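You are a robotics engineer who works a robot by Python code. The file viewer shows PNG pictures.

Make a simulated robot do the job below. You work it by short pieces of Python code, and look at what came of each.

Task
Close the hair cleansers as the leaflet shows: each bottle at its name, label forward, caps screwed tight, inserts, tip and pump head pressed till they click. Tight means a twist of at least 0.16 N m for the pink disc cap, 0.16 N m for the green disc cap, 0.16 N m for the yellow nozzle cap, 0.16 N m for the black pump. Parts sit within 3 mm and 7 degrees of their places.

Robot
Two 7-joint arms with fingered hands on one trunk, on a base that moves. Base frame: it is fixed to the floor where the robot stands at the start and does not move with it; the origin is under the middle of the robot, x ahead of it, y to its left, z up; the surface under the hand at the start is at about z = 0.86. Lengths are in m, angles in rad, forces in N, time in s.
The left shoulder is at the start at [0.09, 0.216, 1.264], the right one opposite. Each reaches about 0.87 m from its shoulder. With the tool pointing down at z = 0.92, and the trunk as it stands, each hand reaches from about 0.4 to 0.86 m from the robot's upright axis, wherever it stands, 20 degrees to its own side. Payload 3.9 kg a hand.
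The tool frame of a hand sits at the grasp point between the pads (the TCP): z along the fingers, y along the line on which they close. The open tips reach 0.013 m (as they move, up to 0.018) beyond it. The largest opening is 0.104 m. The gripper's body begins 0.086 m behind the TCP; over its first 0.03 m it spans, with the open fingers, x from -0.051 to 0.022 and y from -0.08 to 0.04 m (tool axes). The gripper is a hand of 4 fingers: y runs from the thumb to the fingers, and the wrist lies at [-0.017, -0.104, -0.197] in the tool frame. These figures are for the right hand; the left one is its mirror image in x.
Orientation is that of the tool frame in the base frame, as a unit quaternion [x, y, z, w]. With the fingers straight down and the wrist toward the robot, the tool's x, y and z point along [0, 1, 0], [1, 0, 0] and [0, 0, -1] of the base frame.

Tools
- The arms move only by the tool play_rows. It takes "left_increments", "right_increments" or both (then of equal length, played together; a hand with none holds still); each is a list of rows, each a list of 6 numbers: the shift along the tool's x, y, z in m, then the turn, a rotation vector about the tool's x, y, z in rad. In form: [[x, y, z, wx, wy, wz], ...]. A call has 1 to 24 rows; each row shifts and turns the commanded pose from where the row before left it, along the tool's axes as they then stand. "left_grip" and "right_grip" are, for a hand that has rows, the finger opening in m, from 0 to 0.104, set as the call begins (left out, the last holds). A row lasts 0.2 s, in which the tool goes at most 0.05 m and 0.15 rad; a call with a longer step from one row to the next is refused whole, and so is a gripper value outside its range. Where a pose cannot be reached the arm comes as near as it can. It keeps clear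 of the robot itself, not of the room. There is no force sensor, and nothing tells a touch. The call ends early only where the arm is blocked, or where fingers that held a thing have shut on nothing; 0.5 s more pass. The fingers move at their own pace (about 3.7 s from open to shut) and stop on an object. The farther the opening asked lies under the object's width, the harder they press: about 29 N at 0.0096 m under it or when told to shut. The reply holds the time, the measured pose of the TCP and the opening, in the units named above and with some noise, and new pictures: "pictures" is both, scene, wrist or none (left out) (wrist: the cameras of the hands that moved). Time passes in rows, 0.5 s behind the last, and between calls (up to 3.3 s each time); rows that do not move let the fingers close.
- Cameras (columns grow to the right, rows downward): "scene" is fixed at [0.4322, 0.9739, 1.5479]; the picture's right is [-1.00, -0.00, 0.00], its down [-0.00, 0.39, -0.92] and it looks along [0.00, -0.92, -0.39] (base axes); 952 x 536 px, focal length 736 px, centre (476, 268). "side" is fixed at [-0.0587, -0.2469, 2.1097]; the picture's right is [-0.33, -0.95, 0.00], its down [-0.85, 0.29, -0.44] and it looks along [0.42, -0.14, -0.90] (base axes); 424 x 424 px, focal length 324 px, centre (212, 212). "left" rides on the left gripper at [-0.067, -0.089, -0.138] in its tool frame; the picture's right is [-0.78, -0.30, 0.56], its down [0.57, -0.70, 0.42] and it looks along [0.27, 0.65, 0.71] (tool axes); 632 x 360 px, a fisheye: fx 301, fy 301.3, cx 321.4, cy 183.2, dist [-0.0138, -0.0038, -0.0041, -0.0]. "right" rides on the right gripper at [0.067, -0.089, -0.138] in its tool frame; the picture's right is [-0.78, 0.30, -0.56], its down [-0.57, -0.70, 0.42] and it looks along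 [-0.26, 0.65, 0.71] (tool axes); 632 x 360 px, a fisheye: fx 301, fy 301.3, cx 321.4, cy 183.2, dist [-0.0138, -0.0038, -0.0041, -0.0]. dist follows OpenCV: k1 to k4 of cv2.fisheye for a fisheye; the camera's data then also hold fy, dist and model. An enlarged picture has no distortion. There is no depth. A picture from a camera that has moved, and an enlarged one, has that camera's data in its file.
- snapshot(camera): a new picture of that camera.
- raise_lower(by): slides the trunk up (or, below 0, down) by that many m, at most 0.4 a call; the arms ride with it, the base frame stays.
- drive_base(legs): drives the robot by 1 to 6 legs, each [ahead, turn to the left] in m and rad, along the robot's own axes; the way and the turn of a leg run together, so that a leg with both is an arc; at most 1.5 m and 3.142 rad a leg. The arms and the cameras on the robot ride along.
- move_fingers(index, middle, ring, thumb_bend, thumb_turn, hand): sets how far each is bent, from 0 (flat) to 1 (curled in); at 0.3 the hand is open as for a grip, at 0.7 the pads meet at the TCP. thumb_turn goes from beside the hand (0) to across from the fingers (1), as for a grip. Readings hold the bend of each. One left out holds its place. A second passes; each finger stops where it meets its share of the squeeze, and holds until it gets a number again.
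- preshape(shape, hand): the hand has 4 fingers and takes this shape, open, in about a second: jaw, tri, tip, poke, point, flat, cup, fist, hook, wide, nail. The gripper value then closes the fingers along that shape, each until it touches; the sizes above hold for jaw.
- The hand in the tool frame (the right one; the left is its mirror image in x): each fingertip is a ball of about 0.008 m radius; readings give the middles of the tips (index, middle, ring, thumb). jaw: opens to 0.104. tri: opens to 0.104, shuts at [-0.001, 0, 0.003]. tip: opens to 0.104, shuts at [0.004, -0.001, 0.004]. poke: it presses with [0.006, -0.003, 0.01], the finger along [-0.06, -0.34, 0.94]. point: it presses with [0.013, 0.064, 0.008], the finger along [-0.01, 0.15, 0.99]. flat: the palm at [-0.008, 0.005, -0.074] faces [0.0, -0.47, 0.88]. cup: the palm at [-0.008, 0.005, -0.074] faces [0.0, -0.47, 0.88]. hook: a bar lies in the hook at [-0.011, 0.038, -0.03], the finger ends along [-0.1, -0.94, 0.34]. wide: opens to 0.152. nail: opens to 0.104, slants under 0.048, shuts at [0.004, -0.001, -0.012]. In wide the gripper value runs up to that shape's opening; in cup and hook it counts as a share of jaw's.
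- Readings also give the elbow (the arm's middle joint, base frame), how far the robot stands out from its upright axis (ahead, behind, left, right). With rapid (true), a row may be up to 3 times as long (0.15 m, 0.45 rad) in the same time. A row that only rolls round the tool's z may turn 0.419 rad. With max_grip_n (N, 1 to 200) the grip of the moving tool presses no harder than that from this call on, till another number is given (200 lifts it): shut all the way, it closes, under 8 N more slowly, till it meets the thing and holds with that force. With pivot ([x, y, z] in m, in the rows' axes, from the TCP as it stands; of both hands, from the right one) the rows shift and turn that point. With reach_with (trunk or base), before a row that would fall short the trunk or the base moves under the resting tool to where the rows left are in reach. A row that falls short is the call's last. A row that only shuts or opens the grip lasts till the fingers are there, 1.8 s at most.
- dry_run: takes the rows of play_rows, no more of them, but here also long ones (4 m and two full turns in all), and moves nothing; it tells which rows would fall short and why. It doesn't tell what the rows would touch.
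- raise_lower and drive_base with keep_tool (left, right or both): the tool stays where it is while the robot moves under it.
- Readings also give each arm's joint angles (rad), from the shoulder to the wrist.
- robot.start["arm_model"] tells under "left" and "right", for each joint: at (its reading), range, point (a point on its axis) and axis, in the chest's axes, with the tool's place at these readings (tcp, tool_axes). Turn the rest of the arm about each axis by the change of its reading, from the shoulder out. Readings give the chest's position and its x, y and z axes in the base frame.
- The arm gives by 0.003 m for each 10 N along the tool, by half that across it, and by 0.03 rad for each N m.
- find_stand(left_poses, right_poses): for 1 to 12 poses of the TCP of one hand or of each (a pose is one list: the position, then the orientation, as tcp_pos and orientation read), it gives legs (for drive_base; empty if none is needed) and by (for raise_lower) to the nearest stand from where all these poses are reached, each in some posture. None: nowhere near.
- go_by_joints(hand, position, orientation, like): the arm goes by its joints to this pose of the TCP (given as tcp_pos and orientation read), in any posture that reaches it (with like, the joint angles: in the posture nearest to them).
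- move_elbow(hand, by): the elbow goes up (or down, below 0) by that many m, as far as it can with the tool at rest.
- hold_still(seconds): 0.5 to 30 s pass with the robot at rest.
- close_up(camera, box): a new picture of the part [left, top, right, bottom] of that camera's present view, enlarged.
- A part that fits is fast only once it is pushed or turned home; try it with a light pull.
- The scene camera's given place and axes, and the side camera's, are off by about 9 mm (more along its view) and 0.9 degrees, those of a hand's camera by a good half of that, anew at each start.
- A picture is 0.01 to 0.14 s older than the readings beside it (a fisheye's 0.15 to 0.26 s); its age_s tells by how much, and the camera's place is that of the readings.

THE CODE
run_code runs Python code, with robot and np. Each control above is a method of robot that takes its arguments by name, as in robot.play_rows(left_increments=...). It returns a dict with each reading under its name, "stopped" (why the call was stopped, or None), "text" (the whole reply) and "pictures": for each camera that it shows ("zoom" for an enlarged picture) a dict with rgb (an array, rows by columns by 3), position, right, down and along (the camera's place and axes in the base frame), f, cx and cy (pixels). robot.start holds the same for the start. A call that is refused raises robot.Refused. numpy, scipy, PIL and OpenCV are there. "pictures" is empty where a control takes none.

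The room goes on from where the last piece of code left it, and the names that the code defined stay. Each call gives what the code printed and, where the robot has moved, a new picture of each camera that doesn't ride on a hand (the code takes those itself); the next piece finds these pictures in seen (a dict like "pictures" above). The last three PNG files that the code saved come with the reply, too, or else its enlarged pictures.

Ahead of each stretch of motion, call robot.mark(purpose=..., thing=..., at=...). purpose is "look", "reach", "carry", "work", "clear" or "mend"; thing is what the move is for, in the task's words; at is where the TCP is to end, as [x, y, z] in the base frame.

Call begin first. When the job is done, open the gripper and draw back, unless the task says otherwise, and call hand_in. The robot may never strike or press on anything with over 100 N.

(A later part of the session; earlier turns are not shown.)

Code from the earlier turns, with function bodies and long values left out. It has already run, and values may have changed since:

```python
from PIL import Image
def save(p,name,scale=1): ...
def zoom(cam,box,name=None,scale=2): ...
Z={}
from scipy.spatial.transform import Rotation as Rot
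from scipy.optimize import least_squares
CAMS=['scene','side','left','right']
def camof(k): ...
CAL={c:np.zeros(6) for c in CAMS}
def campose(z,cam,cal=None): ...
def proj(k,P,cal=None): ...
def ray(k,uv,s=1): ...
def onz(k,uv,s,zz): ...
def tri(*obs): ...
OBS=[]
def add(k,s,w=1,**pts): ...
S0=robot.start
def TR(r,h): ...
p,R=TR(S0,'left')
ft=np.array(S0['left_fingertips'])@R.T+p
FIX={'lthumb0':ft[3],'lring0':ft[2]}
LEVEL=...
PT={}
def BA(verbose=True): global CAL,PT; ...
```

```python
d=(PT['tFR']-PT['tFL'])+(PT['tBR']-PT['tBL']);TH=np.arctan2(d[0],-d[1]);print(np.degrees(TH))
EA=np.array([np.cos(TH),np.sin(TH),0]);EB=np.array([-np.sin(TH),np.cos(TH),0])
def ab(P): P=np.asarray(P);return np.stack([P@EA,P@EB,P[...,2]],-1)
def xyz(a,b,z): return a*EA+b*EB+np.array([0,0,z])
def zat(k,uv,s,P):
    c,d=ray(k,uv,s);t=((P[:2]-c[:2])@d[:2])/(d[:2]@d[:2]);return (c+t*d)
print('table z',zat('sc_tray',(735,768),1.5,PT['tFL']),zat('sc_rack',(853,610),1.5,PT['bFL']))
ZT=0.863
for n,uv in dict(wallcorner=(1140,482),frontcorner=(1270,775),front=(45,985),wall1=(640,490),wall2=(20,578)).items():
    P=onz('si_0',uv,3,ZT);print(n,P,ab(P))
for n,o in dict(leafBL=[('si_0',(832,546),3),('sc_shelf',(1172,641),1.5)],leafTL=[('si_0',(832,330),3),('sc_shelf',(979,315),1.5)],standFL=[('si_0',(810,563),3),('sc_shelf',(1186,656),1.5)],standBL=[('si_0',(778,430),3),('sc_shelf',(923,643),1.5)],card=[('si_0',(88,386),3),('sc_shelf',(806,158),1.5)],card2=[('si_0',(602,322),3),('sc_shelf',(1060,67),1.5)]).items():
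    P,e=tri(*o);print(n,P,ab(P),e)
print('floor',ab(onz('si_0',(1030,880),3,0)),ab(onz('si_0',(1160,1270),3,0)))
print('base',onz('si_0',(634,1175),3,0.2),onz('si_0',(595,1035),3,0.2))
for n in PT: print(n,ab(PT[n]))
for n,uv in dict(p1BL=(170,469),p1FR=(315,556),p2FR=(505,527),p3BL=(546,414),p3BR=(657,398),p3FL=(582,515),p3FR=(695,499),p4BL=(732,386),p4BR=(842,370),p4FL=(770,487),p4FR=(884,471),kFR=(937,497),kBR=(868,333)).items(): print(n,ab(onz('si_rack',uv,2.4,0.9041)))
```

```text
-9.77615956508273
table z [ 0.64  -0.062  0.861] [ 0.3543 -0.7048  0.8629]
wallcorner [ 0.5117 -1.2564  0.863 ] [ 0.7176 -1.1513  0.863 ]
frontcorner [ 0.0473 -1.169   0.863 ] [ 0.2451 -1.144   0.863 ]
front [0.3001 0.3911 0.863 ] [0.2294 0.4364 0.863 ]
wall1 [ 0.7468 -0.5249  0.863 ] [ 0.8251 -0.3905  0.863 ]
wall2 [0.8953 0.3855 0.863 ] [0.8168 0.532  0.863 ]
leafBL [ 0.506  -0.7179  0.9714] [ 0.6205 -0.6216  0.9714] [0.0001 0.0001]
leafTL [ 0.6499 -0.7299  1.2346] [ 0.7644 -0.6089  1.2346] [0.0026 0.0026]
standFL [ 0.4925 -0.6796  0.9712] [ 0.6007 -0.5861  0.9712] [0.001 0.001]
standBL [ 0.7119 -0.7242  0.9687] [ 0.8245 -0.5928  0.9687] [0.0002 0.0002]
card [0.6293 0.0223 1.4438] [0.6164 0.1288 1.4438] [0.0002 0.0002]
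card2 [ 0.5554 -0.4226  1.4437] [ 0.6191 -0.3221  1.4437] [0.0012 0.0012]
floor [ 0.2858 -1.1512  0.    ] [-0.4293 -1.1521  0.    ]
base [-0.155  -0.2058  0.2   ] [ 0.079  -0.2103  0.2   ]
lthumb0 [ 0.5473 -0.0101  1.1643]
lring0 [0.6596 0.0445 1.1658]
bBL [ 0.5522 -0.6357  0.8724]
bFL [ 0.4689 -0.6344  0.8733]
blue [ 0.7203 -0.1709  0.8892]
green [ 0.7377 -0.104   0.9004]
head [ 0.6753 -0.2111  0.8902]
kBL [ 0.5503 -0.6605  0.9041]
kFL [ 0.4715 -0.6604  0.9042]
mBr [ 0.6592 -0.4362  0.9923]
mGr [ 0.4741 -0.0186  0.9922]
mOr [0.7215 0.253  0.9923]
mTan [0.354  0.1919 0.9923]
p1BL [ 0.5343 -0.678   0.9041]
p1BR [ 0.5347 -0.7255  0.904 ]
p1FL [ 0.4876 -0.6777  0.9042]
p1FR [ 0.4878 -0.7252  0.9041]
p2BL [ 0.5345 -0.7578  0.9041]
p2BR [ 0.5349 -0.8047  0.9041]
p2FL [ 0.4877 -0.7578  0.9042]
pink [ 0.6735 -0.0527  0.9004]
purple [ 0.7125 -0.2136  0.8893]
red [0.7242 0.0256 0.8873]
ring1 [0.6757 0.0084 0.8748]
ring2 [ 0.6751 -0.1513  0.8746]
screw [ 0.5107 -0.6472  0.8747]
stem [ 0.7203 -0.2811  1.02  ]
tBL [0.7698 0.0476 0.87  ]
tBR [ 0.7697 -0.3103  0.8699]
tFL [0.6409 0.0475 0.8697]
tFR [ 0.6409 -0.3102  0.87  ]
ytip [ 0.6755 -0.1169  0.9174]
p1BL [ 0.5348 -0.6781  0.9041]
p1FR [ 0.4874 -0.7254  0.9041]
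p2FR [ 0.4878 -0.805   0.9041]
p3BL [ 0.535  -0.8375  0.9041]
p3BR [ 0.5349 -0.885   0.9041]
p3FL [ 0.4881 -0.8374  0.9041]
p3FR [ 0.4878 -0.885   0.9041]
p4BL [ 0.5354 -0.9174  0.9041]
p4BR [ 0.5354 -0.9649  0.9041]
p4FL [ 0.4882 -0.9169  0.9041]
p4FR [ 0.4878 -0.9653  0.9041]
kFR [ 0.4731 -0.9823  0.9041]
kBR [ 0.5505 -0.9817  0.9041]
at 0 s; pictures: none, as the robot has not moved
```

```python
from scipy.ndimage import map_coordinates,gaussian_filter
from PIL import ImageDraw
def Rz(t): return Rot.from_rotvec([0,0,t]).as_matrix()
_sm={}
def smooth(k):
    key=(k,id(Z[k]['rgb']))
    if key not in _sm: _sm[key]=gaussian_filter(np.sqrt(Z[k]['rgb'].astype(float))*16,(0.9,0.9,0))
    return _sm[key]
def campos(k): return campose(Z[k],camof(k))[0]
def circ(r,z,t0=0,t1=2*np.pi,n=40):
    t=np.linspace(t0,t1,n);return np.stack([r*np.cos(t),r*np.sin(t),np.full(n,z)],1)
def seg(A,B,n=12): return np.linspace(np.array(A,float),np.array(B,float),n)
def edgefit(x0,model,views,sig,radii=(8,5,3,2),masks=None,thr=1.5,quiet=False):
    x=np.array(x0,float);x0=x.copy();sig=np.array(sig,float)
    def pts(x,k):
        L=model(x,k);P=np.concatenate(L);return proj(k,P),L
    for Rr in radii:
        T={}
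        for k in views:
            uv,L=pts(x,k);i=0;tn=[]
            for l in L:
                tn.append(np.gradient(uv[i:i+len(l)],axis=0));i+=len(l)
            tn=np.concatenate(tn);tn/=np.linalg.norm(tn,axis=1)[:,None]+1e-9;nn=np.stack([-tn[:,1],tn[:,0]],1)
            s=np.arange(-Rr,Rr+.01,.25);im=smooth(k);val=0
            for o in(-1.5,0,1.5):
                q=uv[:,None]+nn[:,None]*s[None,:,None]+tn[:,None]*o
                val=val+np.stack([map_coordinates(im[...,c],[q[...,1]-.5,q[...,0]-.5],order=1,mode='nearest') for c in range(3)],-1)/3
            g=np.linalg.norm(np.gradient(val,.25,axis=1),axis=2);g=gaussian_filter(g,(0,2))
            j=np.argmax(g*np.exp(-.5*(s/Rr)**2*(0.8 if Rr>2 else .1)),1);gm=g[np.arange(len(j)),j]
            H,W=im.shape[:2]
            ok=(gm>thr)&(j>0)&(j<len(s)-1)&(uv[:,0]>2)&(uv[:,0]<W-2)&(uv[:,1]>2)&(uv[:,1]<H-2)
            if masks and k in masks: ok&=masks[k](uv)
            T[k]=(uv+nn*s[j][:,None],nn,ok)
        def f(x):
            return np.concatenate([(((pts(x,k)[0]-T[k][0])*T[k][1]).sum(1))[T[k][2]]/.6 for k in views]+[(x-x0)/sig])
        s_=least_squares(f,x,loss='cauchy',f_scale=max(1,Rr/3),x_scale=sig,max_nfev=25);x=s_.x
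    if not quiet: print('  fit n',len(s_.fun),'med px',round(float(np.median(abs(s_.fun))*.6),2))
    return x
def overlay(k,lines,scale=2,crop=True,pad=40,pts=(),size=None):
    im=Image.fromarray(Z[k]['rgb']);uvs=[proj(k,l) for l in lines];al=np.concatenate(uvs)
    if crop:
        x0,y0=np.maximum(al.min(0)-pad,0).astype(int);x1,y1=np.minimum(al.max(0)+pad,im.size).astype(int)
        if x1<=x0 or y1<=y0: x0=y0=0;x1,y1=im.size
    else: x0=y0=0;x1,y1=im.size
    im=im.crop((x0,y0,x1,y1))
    if size: scale=size/max(im.size)
    im=im.resize((round(im.width*scale),round(im.height*scale)),Image.BICUBIC);d=ImageDraw.Draw(im)
    for uv in uvs:
        for u,v in (uv-[x0,y0])*scale: d.ellipse([u-1,v-1,u+.5,v+.5],fill=(0,255,255))
    return im
def sheet(ims,name):
    W=sum(i.width for i in ims);H=max(i.height for i in ims);o=Image.new('RGB',(W,H));x=0
    for i in ims: o.paste(i,(x,0));x+=i.width
    o.save(name)
def rsq(w,rc,phi):  # point of rounded square with outward normal phi
    c,s=np.cos(phi),np.sin(phi);return np.array([np.sign(c)*(w-rc)+rc*c,np.sign(s)*(w-rc)+rc*s])
def rsq_arc(w,rc,p0,p1,z,n=40):
    P=np.array([rsq(w,rc,p) for p in np.linspace(p0,p1,120)]);s=np.r_[0,np.cumsum(np.linalg.norm(np.diff(P,axis=0),axis=1))]
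    t=np.linspace(0,s[-1],n);return np.stack([np.interp(t,s,P[:,0]),np.interp(t,s,P[:,1]),np.full(n,z)],1)
def cylsil(r0,z0,r1,z1,cl,n=8):
    ph=np.arctan2(cl[1],cl[0]);D=np.hypot(cl[0],cl[1]);da=np.arccos(min(1,r0/D))
    return [seg([r0*np.cos(p),r0*np.sin(p),z0],[r1*np.cos(p),r1*np.sin(p),z1],n) for p in(ph-da,ph+da)]
def front(r,z,cl,n=20,half=1.4):
    ph=np.arctan2(cl[1],cl[0]);return circ(r,z,ph-half,ph+half,n)
BD=np.array([.022,.007,-.13,-.034,.0115,.009,.0165,-.047,-.071]) # w rc zbottom zliq rneck rin labelhw labtop labbot ; origin = mouth centre, +x = label
def bottle_lines(P,R,k,D=None,parts='mnslbL'):
    w,rc,zb,zl,rn,ri,lw,l0,l1=BD if D is None else D
    cl=R.T@(campos(k)-P);ph=np.arctan2(cl[1],cl[0]);da=np.arccos(min(1,.026/np.hypot(cl[0],cl[1])));L=[]
    if 'm' in parts: L+=[circ(ri,0)]
    if 'n' in parts: L+=cylsil(rn,-.002,rn,-.008,cl,5)
    if 's' in parts:
        for p in(ph-da,ph+da):
            q=rsq(w,rc,p);L.append(seg([*q,zb+.006],[*q,zl+.004],30))
    if 'l' in parts: L.append(rsq_arc(w,rc,ph-da+.15,ph+da-.15,zl))
    if 'b' in parts: L.append(rsq_arc(w-.0005,rc,ph-da+.15,ph+da-.15,zb+.0005))
    if 'L' in parts:
        x=w+.0004;L+=[seg([x,-lw,l0],[x,lw,l0]),seg([x,-lw,l1],[x,lw,l1]),seg([x,-lw,l0],[x,-lw,l1]),seg([x,lw,l0],[x,lw,l1])]
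    return [l@R.T+P for l in L]
BOT={}
V={'mTan':(62,{'sc_tan':'mnslbL','si_tan':'mnslb'}),'mGr':(0,{'sc_gr':'mnslb','si_gr':'mnslb','r_gr':'mnslb'}),'mOr':(-95,{'sc_or':'mnslb','si_or':'mslbL','r_gr':'mnslbL'}),'mBr':(172,{'sc_pump':'mnslb','r_br':'mnslbL'})}
ims=[]
for n,(y,vs) in V.items():
    m=lambda x,k:bottle_lines(x[:3],Rz(x[3]),k,x[4:],vs[k])
    x=edgefit([*PT[n],np.radians(y),*BD],m,list(vs),[.001]*3+[.1]+[.002]*9,radii=(12,8,5,3,2))
    print(n,x[:3],np.degrees(x[3]-TH),x[4:]);BOT[n]=x
    ims+=[overlay(k,m(x,k),size=600) for k in list(vs)[:2]]
sheet(ims[:4],'a.png');sheet(ims[4:],'b.png')
```

```text
fit n 385 med px 0.26
mTan [0.3811 0.1287 0.9923] 73.16733216145279 [ 0.0229  0.0116 -0.1314 -0.0362  0.0119  0.0095  0.0161 -0.047  -0.0701]
  fit n 502 med px 0.45
mGr [ 0.4642 -0.0991  0.9924] 8.399953317945123 [ 0.0222  0.0098 -0.1338 -0.0367  0.0118  0.0094  0.0165 -0.047  -0.071 ]
  fit n 636 med px 0.3
mOr [0.7542 0.127  0.9915] -88.2102606078207 [ 0.023   0.0115 -0.1303 -0.0353  0.0122  0.0085  0.0162 -0.0518 -0.0645]
  fit n 377 med px 0.21
mBr [ 0.5754 -0.5419  0.993 ] 186.0018096822532 [ 0.0227  0.0112 -0.1325 -0.0369  0.0121  0.0112  0.016  -0.053  -0.0702]
at 0 s; pictures: a.png, b.png
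```

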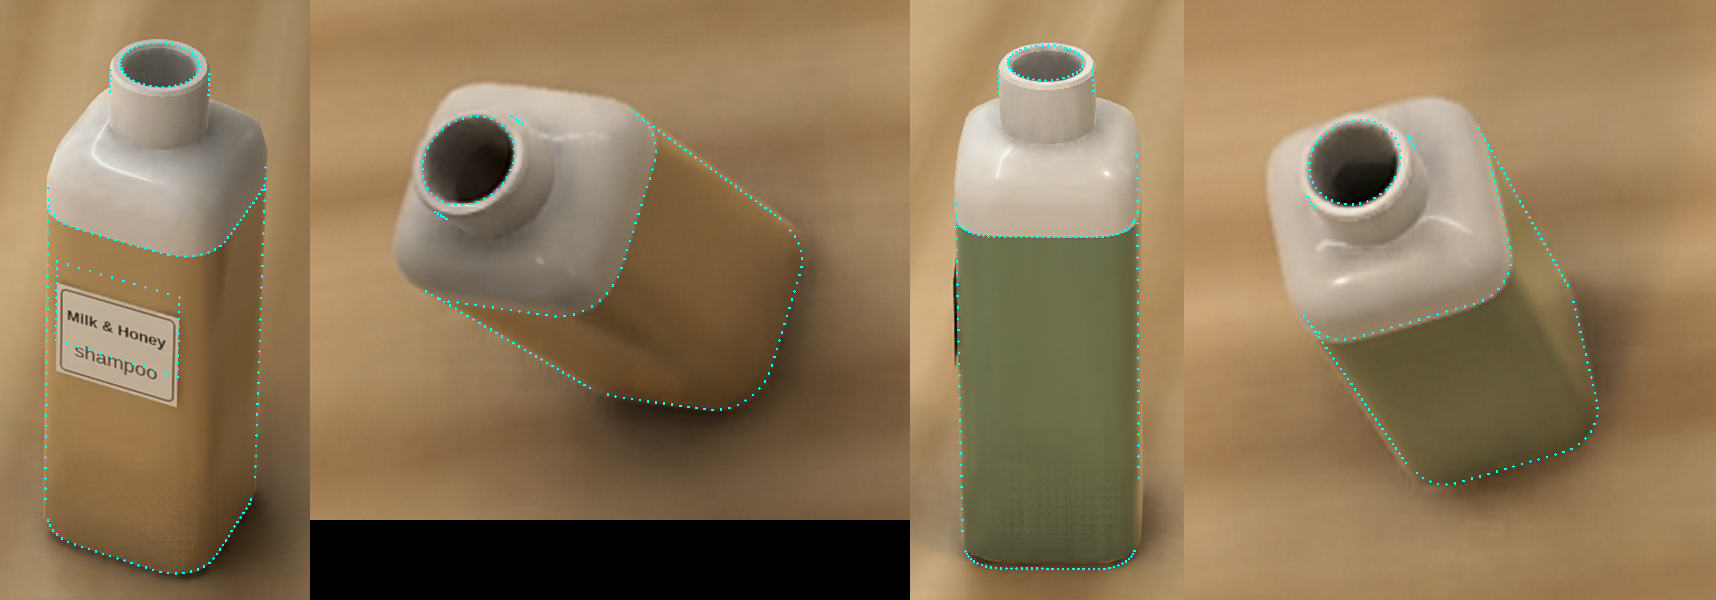

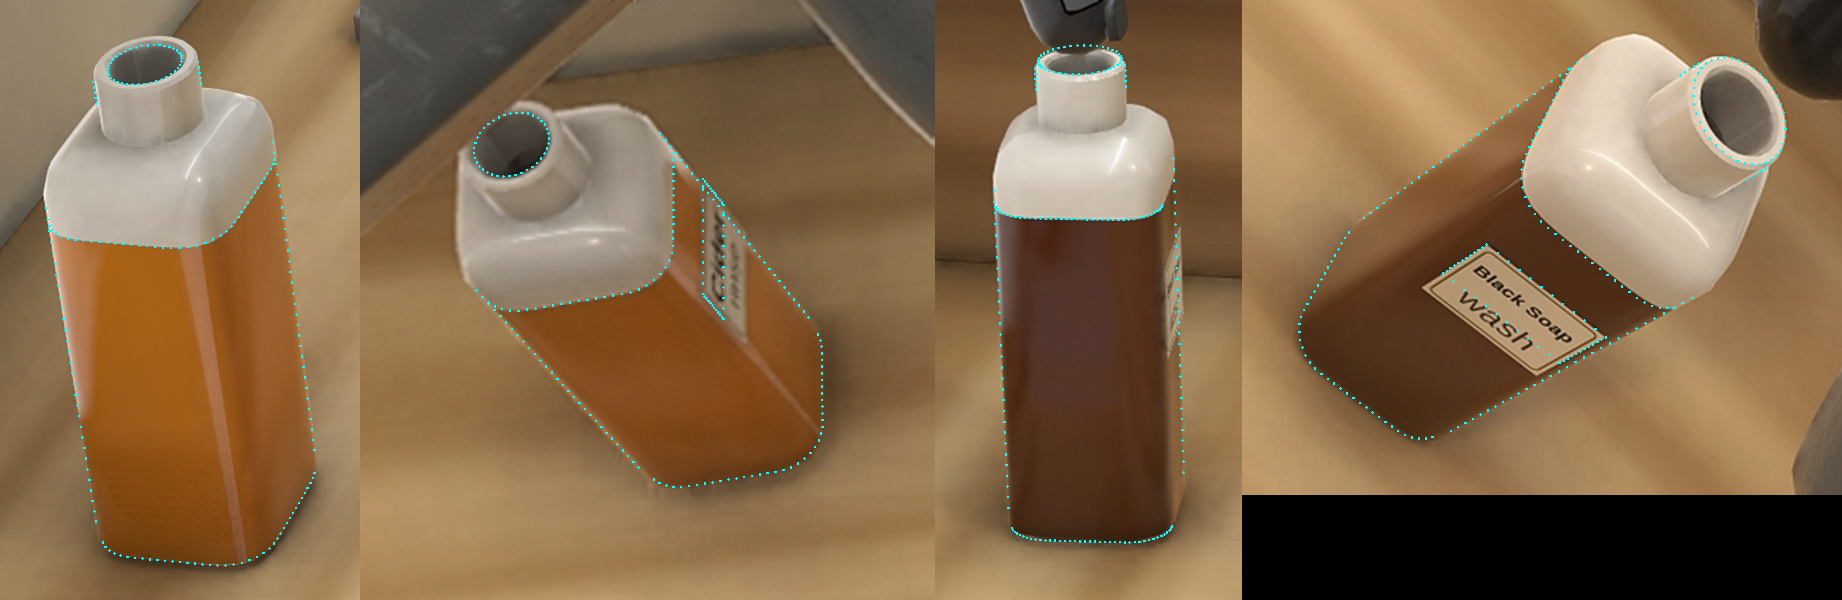

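```python
BD=np.array([.0228,.0113,-.1312,-.0364,.012,.0094,.016,-.053,-.0795])
AM=S0['arm_model']
def rodr(a,t):
    K=np.array([[0,-a[2],a[1]],[a[2],0,-a[0]],[-a[1],a[0],0]]);return np.eye(3)+np.sin(t)*K+(1-np.cos(t))*K@K
MD={}
for h in('left','right'):
    m=AM[h];ax=np.array(m['axis']);ax/=np.linalg.norm(ax,axis=1)[:,None];u,_,vt=np.linalg.svd(np.array(m['tool_axes']).T)
    MD[h]=(np.array(m['at']),np.array(m['range']),np.array(m['point']),ax,np.array(m['tcp']),u@vt)
def fk(h,q):
    at,rg,pt,ax,tcp,Rt=MD[h];R=np.eye(3);t=np.zeros(3);P=[];A=[]
    for i in range(7):
        P.append(R@pt[i]+t);A.append(R@ax[i]);Ri=rodr(ax[i],q[i]-at[i]);t=t+R@(pt[i]-Ri@pt[i]);R=R@Ri
    return R@tcp+t,R@Rt,np.array(P),np.array(A)
def ik(h,p,R,q0,it=60,cen=.1):
    rg=MD[h][1];q=np.array(q0,float);mid=rg.mean(1);hw=(rg[:,1]-rg[:,0])/2
    for i in range(it):
        t,Rt,P,A=fk(h,q);e=np.r_[p-t,.3*Rot.from_matrix(R@Rt.T).as_rotvec()]
        J=np.r_[np.cross(A,t-P).T,.3*A.T];Ji=J.T@np.linalg.inv(J@J.T+1e-4*np.eye(6))
        dq=Ji@e
        if i<it-8: dq+=(np.eye(7)-Ji@J)@(-cen*((q-mid)/hw)**3)
        dq*=min(1,.4/abs(dq).max());q=np.clip(q+dq,rg[:,0]+.04,rg[:,1]-.04)
    return q,np.linalg.norm(e)
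def Rpsi(psi):  # tool down, tool y at bench angle psi (deg)
    return Rz(np.radians(psi)+TH)@np.array([[0,1,0],[1,0,0],[0,0,-1.]])
def psi_of(R): return np.degrees(np.arctan2(R[:,1]@EB,R[:,1]@EA))
def tochest(st,P,R):
    c=xyz(st[0],st[1],st[3] if len(st)>3 else 1.2417);Rc=Rz(np.radians(st[2])+TH);return Rc.T@(P-c),Rc.T@R
def yawrange(h,st,P,q0=None,ps0=None):
    sh=xyz(st[0],st[1],0)+Rz(np.radians(st[2])+TH)@np.array([.09,.216 if h=='left' else -.216,0]);d=ab(P-sh)
    ps0=round(np.degrees(np.arctan2(d[1],d[0]))/10)*10 if ps0 is None else ps0
    q,e=ik(h,*tochest(st,P,Rpsi(ps0)),MD[h][0] if q0 is None else q0,100)
    if e>1e-3: return None
    o=[]
    for s in(-10,10):
        qq=q;ps=ps0
        while abs(ps-ps0)<300:
            qq,e=ik(h,*tochest(st,P,Rpsi(ps+s)),qq,20)
            if e>1e-3: break
            ps+=s
        o.append(ps)
    return o
PK=[xyz(.5112,b,.9041) for b in(-.7016,-.7814,-.8612,-.9411)]
up=lambda P,z:np.array([P[0],P[1],z])
st0=(0,0,9.78)
for h in('left','right'):
    print(h,{n:yawrange(h,st0,up(PT[n],.96)) for n in('mTan','mOr','mGr','mBr')})
for st in[(.034,-.36,45),(.05,-.3,30),(.05,-.36,30),(.08,-.3,10)]:
    print(st,{n:yawrange('right',st,PT[n]) for n in('mTan','mGr','mBr','red','green','stem')},[yawrange('right',st,up(p,1.0)) for p in PK])
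print(robot.dry_run(right_increments=[[.3,0,0,0,0,-1.]]))
```

```text
left {'mTan': None, 'mOr': [0, 70], 'mGr': [-50, 270], 'mBr': None}
right {'mTan': [10, 280], 'mOr': None, 'mGr': [-10, 260], 'mBr': [-110, 80]}
(0.034, -0.36, 45) {'mTan': [0, 150], 'mGr': [0, 220], 'mBr': [-30, 230], 'red': [-20, 90], 'green': [-70, 120], 'stem': [-60, 160]} [None, [-210, 100], [-190, 80], [-170, 60]]
(0.05, -0.3, 30) {'mTan': [0, 150], 'mGr': [0, 220], 'mBr': [-70, 180], 'red': [-10, 80], 'green': [-70, 120], 'stem': [-90, 160]} [None, [-200, 100], [-190, 80], [-180, 60]]
(0.05, -0.36, 30) {'mTan': [40, 120], 'mGr': [-60, 200], 'mBr': [-60, 190], 'red': [20, 50], 'green': [-40, 100], 'stem': [-100, 160]} [None, [-240, 120], [-200, 90], [-180, 80]]
(0.08, -0.3, 10) {'mTan': None, 'mGr': [-70, 190], 'mBr': [-50, 180], 'red': None, 'green': [-30, 90], 'stem': [-100, 150]} [None, [-70, 190], [-90, 110], [-180, 80]]
{'stopped': None, 'text': 'every row is in reach\nright fingertips at the last pose, as now bent (base frame): [[0.415, -0.105, 1.142], [0.435, -0.117, 1.141], [0.455, -0.13, 1.145], [0.361, -0.212, 1.144]]', 'every row is in reach': '', 'right fingertips at the last pose, as now bent (base frame)': [[0.415, -0.105, 1.142], [0.435, -0.117, 1.141], [0.455, -0.13, 1.145], [0.361, -0.212, 1.144]], 'pictures': {}}
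at 0 s; pictures: scene, side
```

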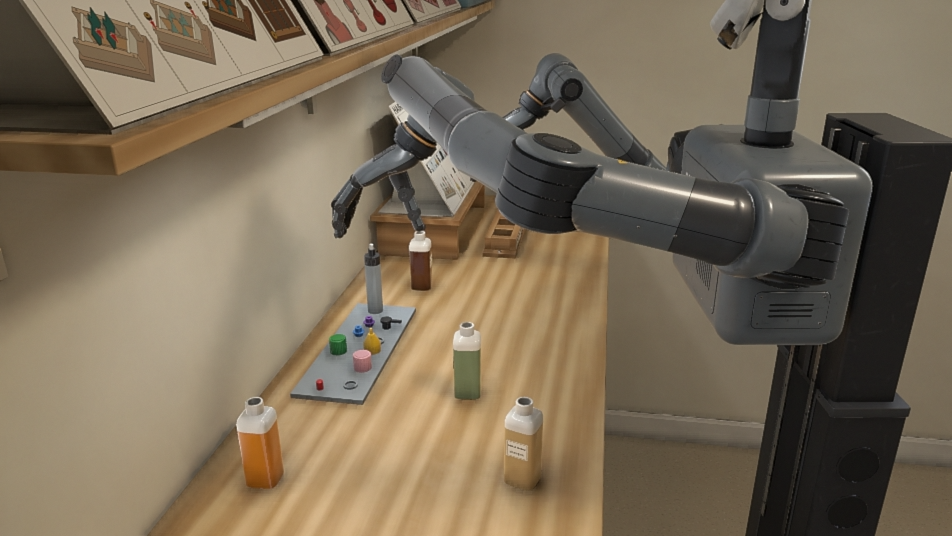

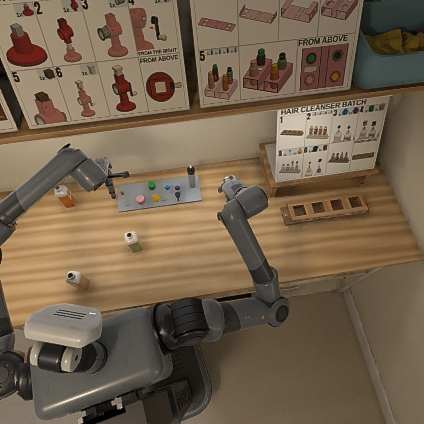

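```python
for i in range(3):
    r=robot.snapshot(camera='right');z=r['pictures']['right'];print(r['text'][:200],z['position'],z['along'])
CMD={h:(np.array(S0[h+'_tcp_pos']),np.array([[0,1,0],[1,0,0],[0,0,-1.]])) for h in('left','right')}
def inc(A,B): return [*(A[1].T@(B[0]-A[0])),*Rot.from_matrix(A[1].T@B[1]).as_rotvec()]
def dry(h,poses,st=None):
    cur=CMD[h];rows=[]
    for P,R in poses:
        if st is not None:
            p,R=tochest(st,P,R);P=p+[0,0,1.2417]
        rows.append([float(v) for v in inc(cur,(P,R))]);cur=(P,R)
    try: return robot.dry_run(**{h+'_increments':rows})['text'].split('\n'+h+' fingertips')[0]
    except robot.Refused as e: return 'REFUSED '+str(e)
for st in[(.0,-.3,25),(.03,-.27,25),(.0,-.33,40),(.03,-.3,35)]:
    print(st,ab(xyz(st[0],st[1],0)+Rz(np.radians(st[2])+TH)@np.array([.09,-.216,0])))
    for i in(0,3):
        print('  p',i+1,dry('right',[(up(PK[i],1.0),Rpsi(ps)) for ps in(0,30,60,90,120,90,60,30,0,-30,-60,-90,-120)],st))
    print('  red',dry('right',[(up(PT['red'],1.0),Rpsi(30)),(PT['red'],Rpsi(30))],st))
    print('  gr',dry('right',[(up(PT['mGr'],1.1),Rpsi(98)),(up(PT['mGr'],.96),Rpsi(98)),(up(PT['mGr'],1.1),Rpsi(98)),(xyz(.55,-.35,1.12),Rpsi(40)),(xyz(.5,-.7,1.12),Rpsi(-30)),(up(PK[3],1.12),Rpsi(-90)),(up(PK[3],.97),Rpsi(-90))],st))
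```

```text
taken [ 0.304  -0.3925  1.2811] [ 0.6476 -0.2641 -0.7148]
taken [ 0.304  -0.3925  1.2811] [ 0.6476 -0.2641 -0.7148]
taken [ 0.304  -0.3925  1.2811] [ 0.6476 -0.2641 -0.7148]
(0.0, -0.3, 25) [ 0.1729 -0.4577  0.    ]
  p 1 every row is in reach
  p 4 right hand would fall short: row 3, 4, 5, 6, 7 (row 3: the arm is stretched; short by 0.002 m and 0.07 rad; another posture of the arm reaches the last pose; with reach_with the robot looks for a place from which the rows are in reach)
  red right hand would fall short: row 1, 2 (row 1: the arm would meet the other arm; short by 0.21 m and 0.035 rad; the last pose is in reach with the trunk moved by -0.05 m; with reach_with the robot looks for a place from which the rows are in reach)
  gr right hand would fall short: row 1, 2, 3, 4, 5 (row 1: the arm would meet the other arm; short by 0.175 m and 0.419 rad; another posture of the arm reaches the last pose; with reach_with the robot looks for a place from which the rows are in reach)
(0.03, -0.27, 25) [ 0.2029 -0.4277  0.    ]
  p 1 every row is in reach
  p 4 right hand would fall short: row 3, 4, 5, 6, 7, 8 (row 3: the arm is stretched; short by 0.001 m and 0.244 rad; another posture of the arm reaches the last pose; with reach_with the robot looks for a place from which the rows are in reach)
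  red right hand would fall short: row 1, 2 (row 1: the arm would meet the other arm; short by 0.169 m and 0.017 rad; another posture of the arm reaches the last pose; with reach_with the robot looks for a place from which the rows are in reach)
  gr right hand would fall short: row 1, 2, 3, 4, 5, 6, 7 (row 1: the arm would meet the other arm; short by 0.08 m and 0.209 rad; another posture of the arm reaches the last pose; with reach_with the robot looks for a place from which the rows are in reach)
(0.0, -0.33, 40) [ 0.2078 -0.4376  0.    ]
  p 1 every row is in reach
  p 4 right hand would fall short: row 4, 5, 6, 7 (row 4: the arm is stretched; short by 0.002 m and 0.524 rad; another posture of the arm reaches the last pose; with reach_with the robot looks for a place from which the rows are in reach)
  red right hand would fall short: row 1 (row 1: the arm would meet the other arm; short by 0.019 m and 0.0 rad; another posture of the arm reaches the last pose; with reach_with the robot looks for a place from which the rows are in reach)
  gr right hand would fall short: row 1, 2, 3, 4, 5, 6, 7 (row 1: the arm would meet the other arm; short by 0.069 m and 0.157 rad; another posture of the arm reaches the last pose; with reach_with the robot looks for a place from which the rows are in reach)
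(0.03, -0.3, 35) [ 0.2276 -0.4253  0.    ]
  p 1 every row is in reach
  p 4 right hand would fall short: row 3, 4, 5, 6, 7 (row 3: the arm is stretched; short by 0.0 m and 0.087 rad; another posture of the arm reaches the last pose; with reach_with the robot looks for a place from which the rows are in reach)
  red right hand would fall short: row 1, 2 (row 1: the arm would meet the other arm; short by 0.079 m and 0.0 rad; another posture of the arm reaches the last pose; with reach_with the robot looks for a place from which the rows are in reach)
  gr right hand would fall short: row 1, 2, 3, 4, 5, 6, 7 (row 1: the arm would meet the other arm; short by 0.093 m and 0.209 rad; another posture of the arm reaches the last pose; with reach_with the robot looks for a place from which the rows are in reach)
at 0 s; pictures: scene, side
```

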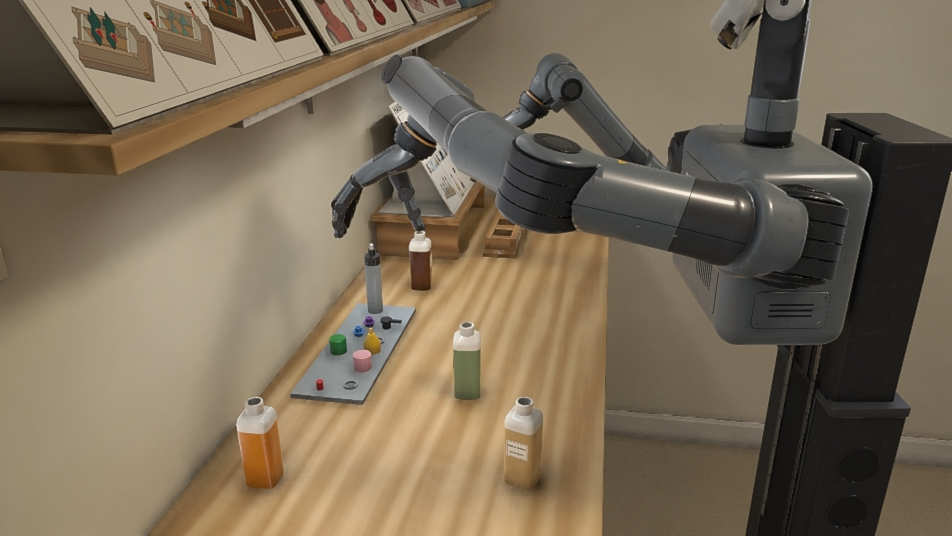

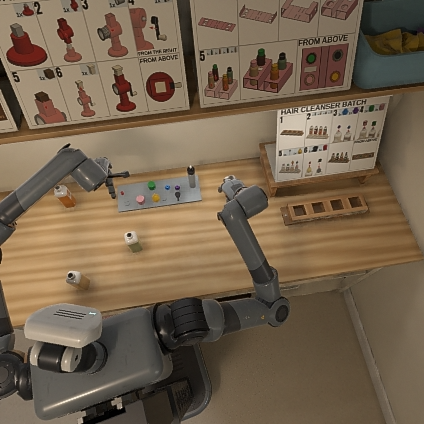

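```python
Z['si_u1']=zoom('side',[270,230,400,360],'a.png',2.2);Z['si_u2']=zoom('side',[90,230,280,400],'b.png',2.4);Z['sc_u']=zoom('scene',[560,316,952,536],'c.png',1.2)
```

```text
at 0 s; pictures: a.png, b.png, c.png
```

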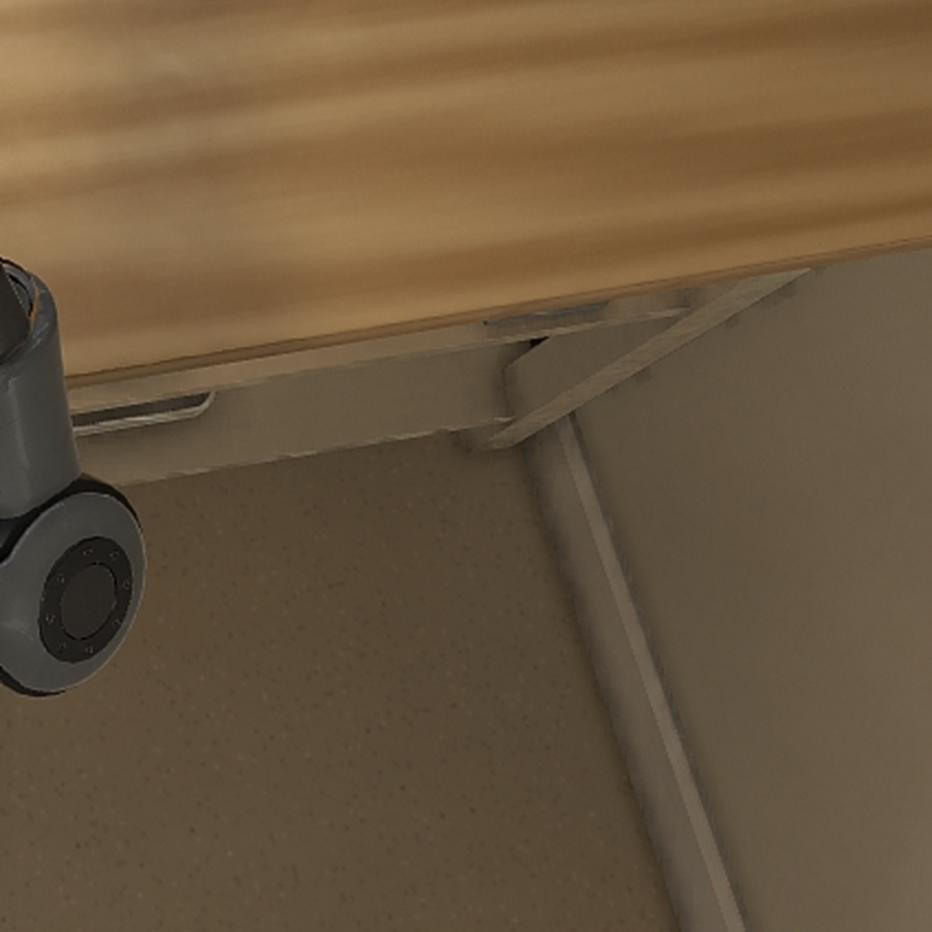

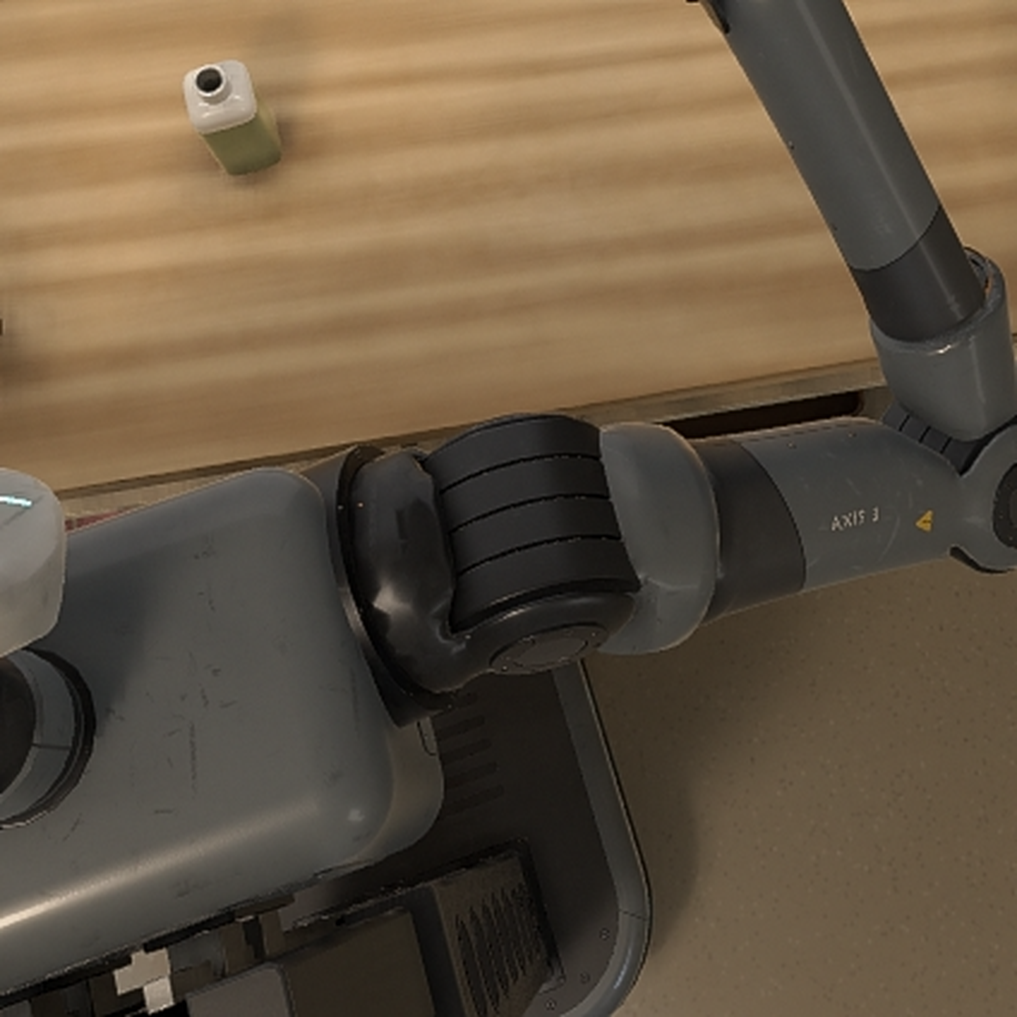

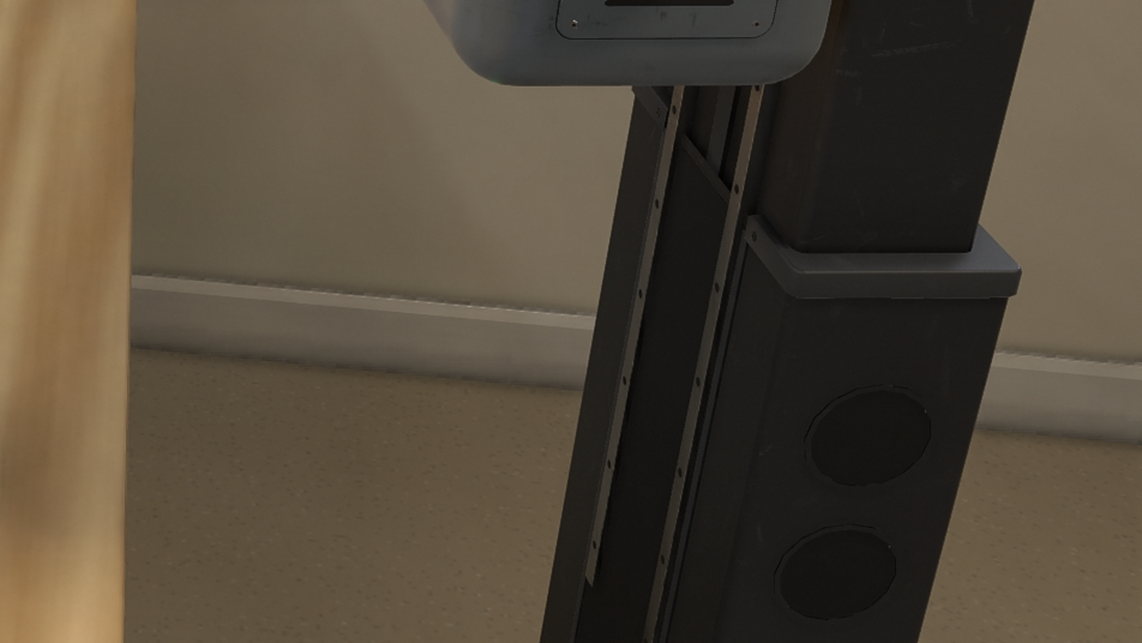

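```python
print(ab(onz('si_u1',(490,450),2.2,0)),ab(onz('si_u1',(120,485),2.2,0.06)),ab(onz('si_u1',(800,270),2.2,0.7)),onz('si_u2',(650,920),2.4,0.1),onz('si_u2',(585,665),2.4,0.1),onz('si_u2',(612,1015),2.4,0.1),onz('si_base',(845,1000),2.4,0.1))
def stand_for(hd,bsh,corner=.26):
    t=np.radians(hd);a=corner-.235*np.cos(t)-.215*np.sin(t);return (a,bsh-.09*np.sin(t)+.216*np.cos(t),hd)
for hd in(45,55,65,75,85):
    st=stand_for(hd,-.44);print(np.array(st),ab(xyz(st[0],st[1],0)+Rz(np.radians(st[2])+TH)@np.array([.09,-.216,0])))
    for i in(0,1,3):
        print('  p',i+1,dry('right',[(xyz(.6,-.5,1.1),Rpsi(0))]+[(up(PK[i],1.0),Rpsi(ps)) for ps in(0,-30,-60,-90,-120,-150,-120,-90,-60,-30,0,30,60,90)],st)[:130])
```

```text
[ 0.2947 -1.1206  0.    ] [ 0.3073 -0.77    0.06  ] [ 0.268  -1.0584  0.7   ] [-0.1607 -0.2034  0.1   ] [ 0.0887 -0.2144  0.1   ] [-0.2268 -0.1412  0.1   ] [-0.236 -0.019  0.1  ]
[-0.0582 -0.3509 45.    ] [ 0.1582 -0.44    0.    ]
  p 1 every row is in reach
  p 2 every row is in reach
  p 4 right hand would fall short: row 14, 15 (row 14: the arm is stretched; short by 0.001 m and 0.244 rad; no clear posture reaches th
[-0.0509 -0.3898 55.    ] [ 0.1777 -0.44    0.    ]
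  p 1 every row is in reach
  p 2 every row is in reach
  p 4 right hand would fall short: row 14, 15 (row 14: the arm is stretched; short by 0.001 m and 0.07 rad; no clear posture reaches the
[-0.0342 -0.4303 65.    ] [ 0.1996 -0.44    0.    ]
  p 1 every row is in reach
  p 2 every row is in reach
  p 4 right hand would fall short: row 15 (row 15: the arm is stretched; short by 0.001 m and 0.384 rad; no clear posture reaches the la
[-0.0085 -0.471  75.    ] [ 0.2234 -0.44    0.    ]
  p 1 right hand would fall short: row 1, 2, 3, 4, 5, 6, 7, 8, 9, 10, 11, 12 (row 1: joint 4, 6 at its end (1 is at the shoulder); short
  p 2 right hand would fall short: row 1, 2, 3, 4, 5, 6, 7, 8, 9, 10, 11 (row 1: joint 4, 6 at its end (1 is at the shoulder); short by 
  p 4 right hand would fall short: row 1, 2, 3, 4, 5, 6, 7, 8, 9, 10, 11, 15 (row 1: joint 4, 6 at its end (1 is at the shoulder); short
[ 0.0253 -0.5108 85.    ] [ 0.2484 -0.44    0.    ]
  p 1 right hand would fall short: row 1, 2, 3, 4, 5, 6, 7, 8, 9, 10, 11, 12 (row 1: joint 4 at its end (1 is at the shoulder); short by
  p 2 right hand would fall short: row 1, 2, 3, 4, 5, 6, 7, 8, 9, 10, 11 (row 1: joint 4 at its end (1 is at the shoulder); short by 0.2
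  p 4 right hand would fall short: row 1, 2, 3, 4, 5, 6, 7, 8, 9, 10, 11, 15 (row 1: joint 4 at its end (1 is at the shoulder); short by
at 0 s; pictures: scene, side
```

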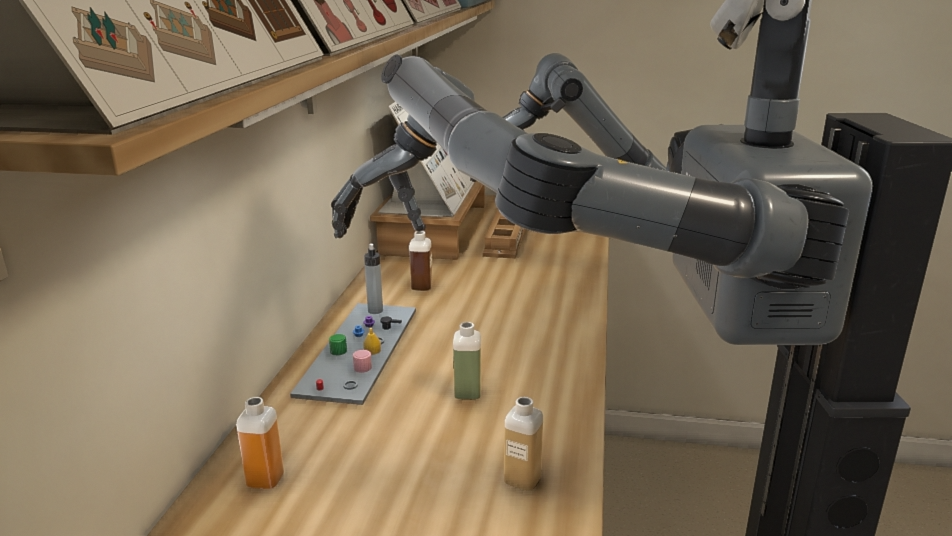

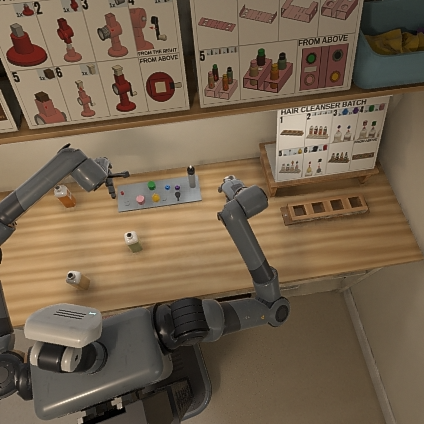

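```python
from scipy.interpolate import PchipInterpolator
CMD={'left':(np.array([.5972,-.103,1.166]),Rpsi(-np.degrees(TH))),'right':(np.array([.3935,-.461,1.1445]),Rpsi(-np.degrees(TH)))}
PSI={'left':-np.degrees(TH),'right':-np.degrees(TH)};TILT={'left':np.zeros(3),'right':np.zeros(3)}
def Rfull(psi,tilt): return Rpsi(psi)@Rot.from_rotvec(tilt).as_matrix()
def path(h,wps,v=.045,w=.14,n=None,ease=True):
    "wps: (pos,psi[,tilt]); smooth path, sampled to rows"
    K=[np.r_[CMD[h][0],PSI[h],TILT[h]]]
    for wp in wps: K.append(np.r_[wp[0],wp[1],wp[2] if len(wp)>2 else K[-1][4:]])
    K=np.array(K);cost=lambda D:np.maximum(np.linalg.norm(D[:,:3],axis=1)/v,np.hypot(np.radians(D[:,3]),np.linalg.norm(D[:,4:],axis=1))/w)
    s=np.r_[0,np.cumsum(cost(np.diff(K,axis=0))+1e-6)];F=PchipInterpolator(s,K)(np.linspace(0,s[-1],600))
    c=np.r_[0,np.cumsum(cost(np.diff(F,axis=0))+1e-9)]
    if n is None: n=max(1,int(np.ceil(c[-1]+(1 if ease and c[-1]>1 else 0))))
    wt=np.ones(n)
    if ease and n>2: wt[0]=wt[-1]=.5
    t=np.cumsum(wt)/wt.sum()*c[-1]
    return np.stack([np.interp(t,c,F[:,i]) for i in range(7)],1)
def rows_of(h,F):
    cur=CMD[h];rows=[]
    for f in F:
        nx=(f[:3],Rfull(f[3],f[4:]));rows.append([float(round(x,7)) for x in inc(cur,nx)]);cur=nx
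    return rows
LOG=[];LAST=S0
def report(r,h='right'):
    p,R=TR(r,h);e=Rot.from_matrix(CMD[h][1].T@R).as_rotvec()
    print(f"t={r['time_s']} stop={r['stopped']} {h} ab={ab(p)} psi={psi_of(R):.1f} err_mm(ab)={np.round(ab(p-CMD[h][0])*1000,1)} rot_err={np.round(e,4)} grip={r[h+'_grip_width']} elbow={ab(np.array(r[h+'_elbow']))} chest={r['chest position']}\n   q={r[h+'_joint angles']}")
def play(paths,check=True,only_dry=False,**kw):
    global LAST
    n=len(next(iter(paths.values())));assert n<=24,n
    a={h+'_increments':rows_of(h,F) for h,F in paths.items()}
    if check or only_dry:
        t=robot.dry_run(**a)['text']
        if only_dry: print(n,'rows',t.split('\n')[0]);return
        if not t.startswith('every row'): raise RuntimeError(t)
    r=robot.play_rows(**a,**kw);LAST=r
    for h,F in paths.items():
        f=F[-1];CMD[h]=(f[:3].copy(),Rfull(f[3],f[4:]));PSI[h]=f[3];TILT[h]=f[4:].copy();report(r,h)
    LOG.append((r,dict(CMD)))
    if r['stopped']: print(r['text']);raise RuntimeError('stopped')
    return r
TAN=BOT['mTan'][:3].copy()
FR=path('right',[(np.array([.47,-.3,1.13]),55),(np.array([.45,-.05,1.10]),115),(up(TAN,1.035),163.2)],n=22)
FL=path('left',[(np.array([.54,.2,1.166]),15),(np.array([.40,.48,1.15]),27),(np.array([.17,.60,1.10]),40)],n=22)
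print(np.abs(np.array(rows_of('right',FR))).max(0),np.linalg.norm(np.array(rows_of('left',FL))[:,:3],axis=1).max())
play({'right':FR,'left':FL},only_dry=True)
```

```text
[0.0235 0.0306 0.0122 0.     0.     0.1275] 0.0425152533527674
22 rows left hand would fall short: row 18, 19, 20, 21, 22 (row 18: joint 1, 7 at its end (1 is at the shoulder); short by 0.016 m and 0.017 rad; another posture of the arm reaches the last pose; with reach_with the robot looks for a place from which the rows are in reach)
at 0 s; pictures: scene, side
```

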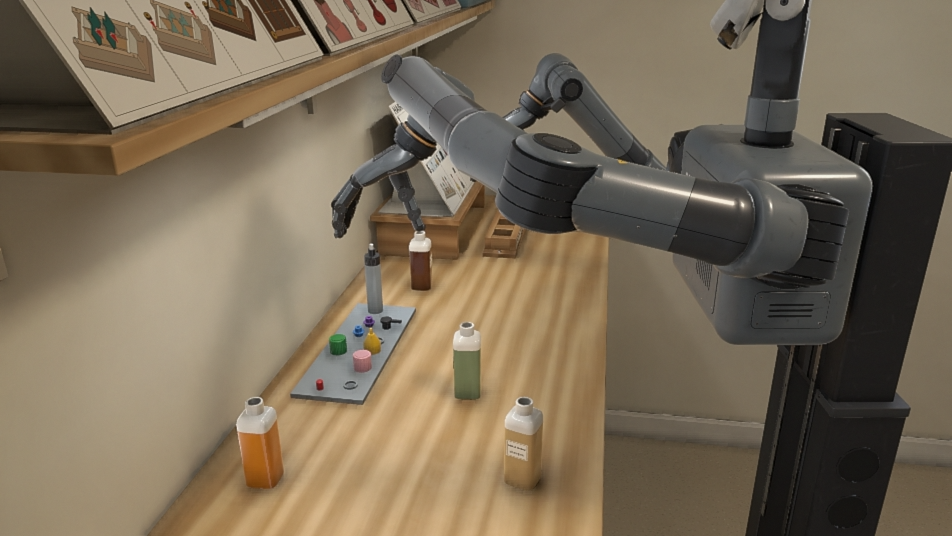

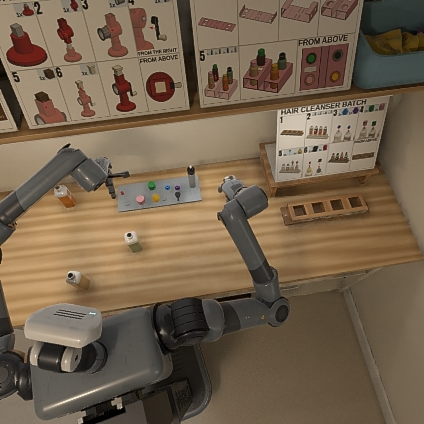

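```python
for pe,E in[(70,[.17,.60,1.10]),(100,[.17,.62,1.10]),(100,[.15,.66,1.05]),(0,[.17,.60,1.10]),(-20,[.17,.55,1.05]),(130,[.12,.62,1.05])]:
    FL=path('left',[(np.array([.54,.2,1.166]),10+(pe-10)*.35),(np.array([.42,.48,1.14]),10+(pe-10)*.7),(np.array(E),pe)],n=23)
    FR=path('right',[(np.array([.47,-.3,1.13]),55),(np.array([.45,-.05,1.10]),115),(up(TAN,1.035),163.2)],n=23)
    print(pe,E);play({'right':FR,'left':FL},only_dry=True)
    q=MD['left'][0]
    for f in FL: q,e=ik('left',f[:3]-[0,0,1.2417],Rpsi(f[3]),q,12,.03)
    print(q,e,fk('left',q)[2][3]+[0,0,1.2417])
```

```text
70 [0.17, 0.6, 1.1]
23 rows left hand would fall short: row 18, 19, 20, 21, 22, 23 (row 18: joint 2 at its end (1 is at the shoulder); short by 0.014 m and 0.017 rad; another posture of the arm reaches the last pose; with reach_with the robot looks for a place from which the rows are in reach)
[ 1.1659  2.5256 -1.7531  2.4733 -1.2664  0.992  -2.962 ] 0.46151408395510657 [-0.0541  0.4393  1.3794]
100 [0.17, 0.62, 1.1]
23 rows left hand would fall short: row 19, 20, 21, 22, 23 (row 19: joint 2 at its end (1 is at the shoulder); short by 0.008 m and 0.017 rad; another posture of the arm reaches the last pose; with reach_with the robot looks for a place from which the rows are in reach)
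[ 1.0894  2.5256 -1.6091  2.4446 -1.5746  0.9588 -2.2052] 0.38374644084954107 [-0.0478  0.4358  1.3919]
100 [0.15, 0.66, 1.05]
23 rows left hand would fall short: row 19, 20, 21, 22, 23 (row 19: joint 2 at its end (1 is at the shoulder); short by 0.03 m and 0.035 rad; another posture of the arm reaches the last pose; with reach_with the robot looks for a place from which the rows are in reach)
[ 0.6709  2.5256 -1.6424  2.1318 -1.5517  0.5664 -1.9052] 0.19964333884659835 [-0.0141  0.4233  1.432 ]
0 [0.17, 0.6, 1.1]
23 rows left hand would fall short: row 14, 15, 16, 17, 18, 19, 20, 21, 22, 23 (row 14: joint 7 at its end (1 is at the shoulder); short by 0.043 m and 0.035 rad; another posture of the arm reaches the last pose; with reach_with the robot looks for a place from which the rows are in reach)
[ 1.8641  2.5256 -1.8506  2.2319 -1.4053  1.3278 -2.962 ] 0.2921298050619719 [-0.0551  0.4666  1.2899]
-20 [0.17, 0.55, 1.05]
23 rows left hand would fall short: row 12, 13, 14, 15, 16, 17, 18, 19, 20, 21, 22 (row 12: joint 7 at its end (1 is at the shoulder); short by 0.033 m and 0.035 rad; another posture of the arm reaches the last pose; with reach_with the robot looks for a place from which the rows are in reach)
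[ 1.7196  2.5256 -1.9943  2.2994 -1.3823  1.2206 -2.962 ] 0.3319281092540767 [-0.061   0.4615  1.3033]
130 [0.12, 0.62, 1.05]
23 rows left hand would fall short: row 20, 21, 22, 23 (row 20: joint 2 at its end (1 is at the shoulder); short by 0.026 m and 0.035 rad; another posture of the arm reaches the last pose; with reach_with the robot looks for a place from which the rows are in reach)
[ 0.8159  2.5256 -1.5962  2.2314 -1.6965  1.0557 -1.3366] 0.18235101369316045 [-0.027   0.427   1.4203]
at 0 s; pictures: scene, side
```

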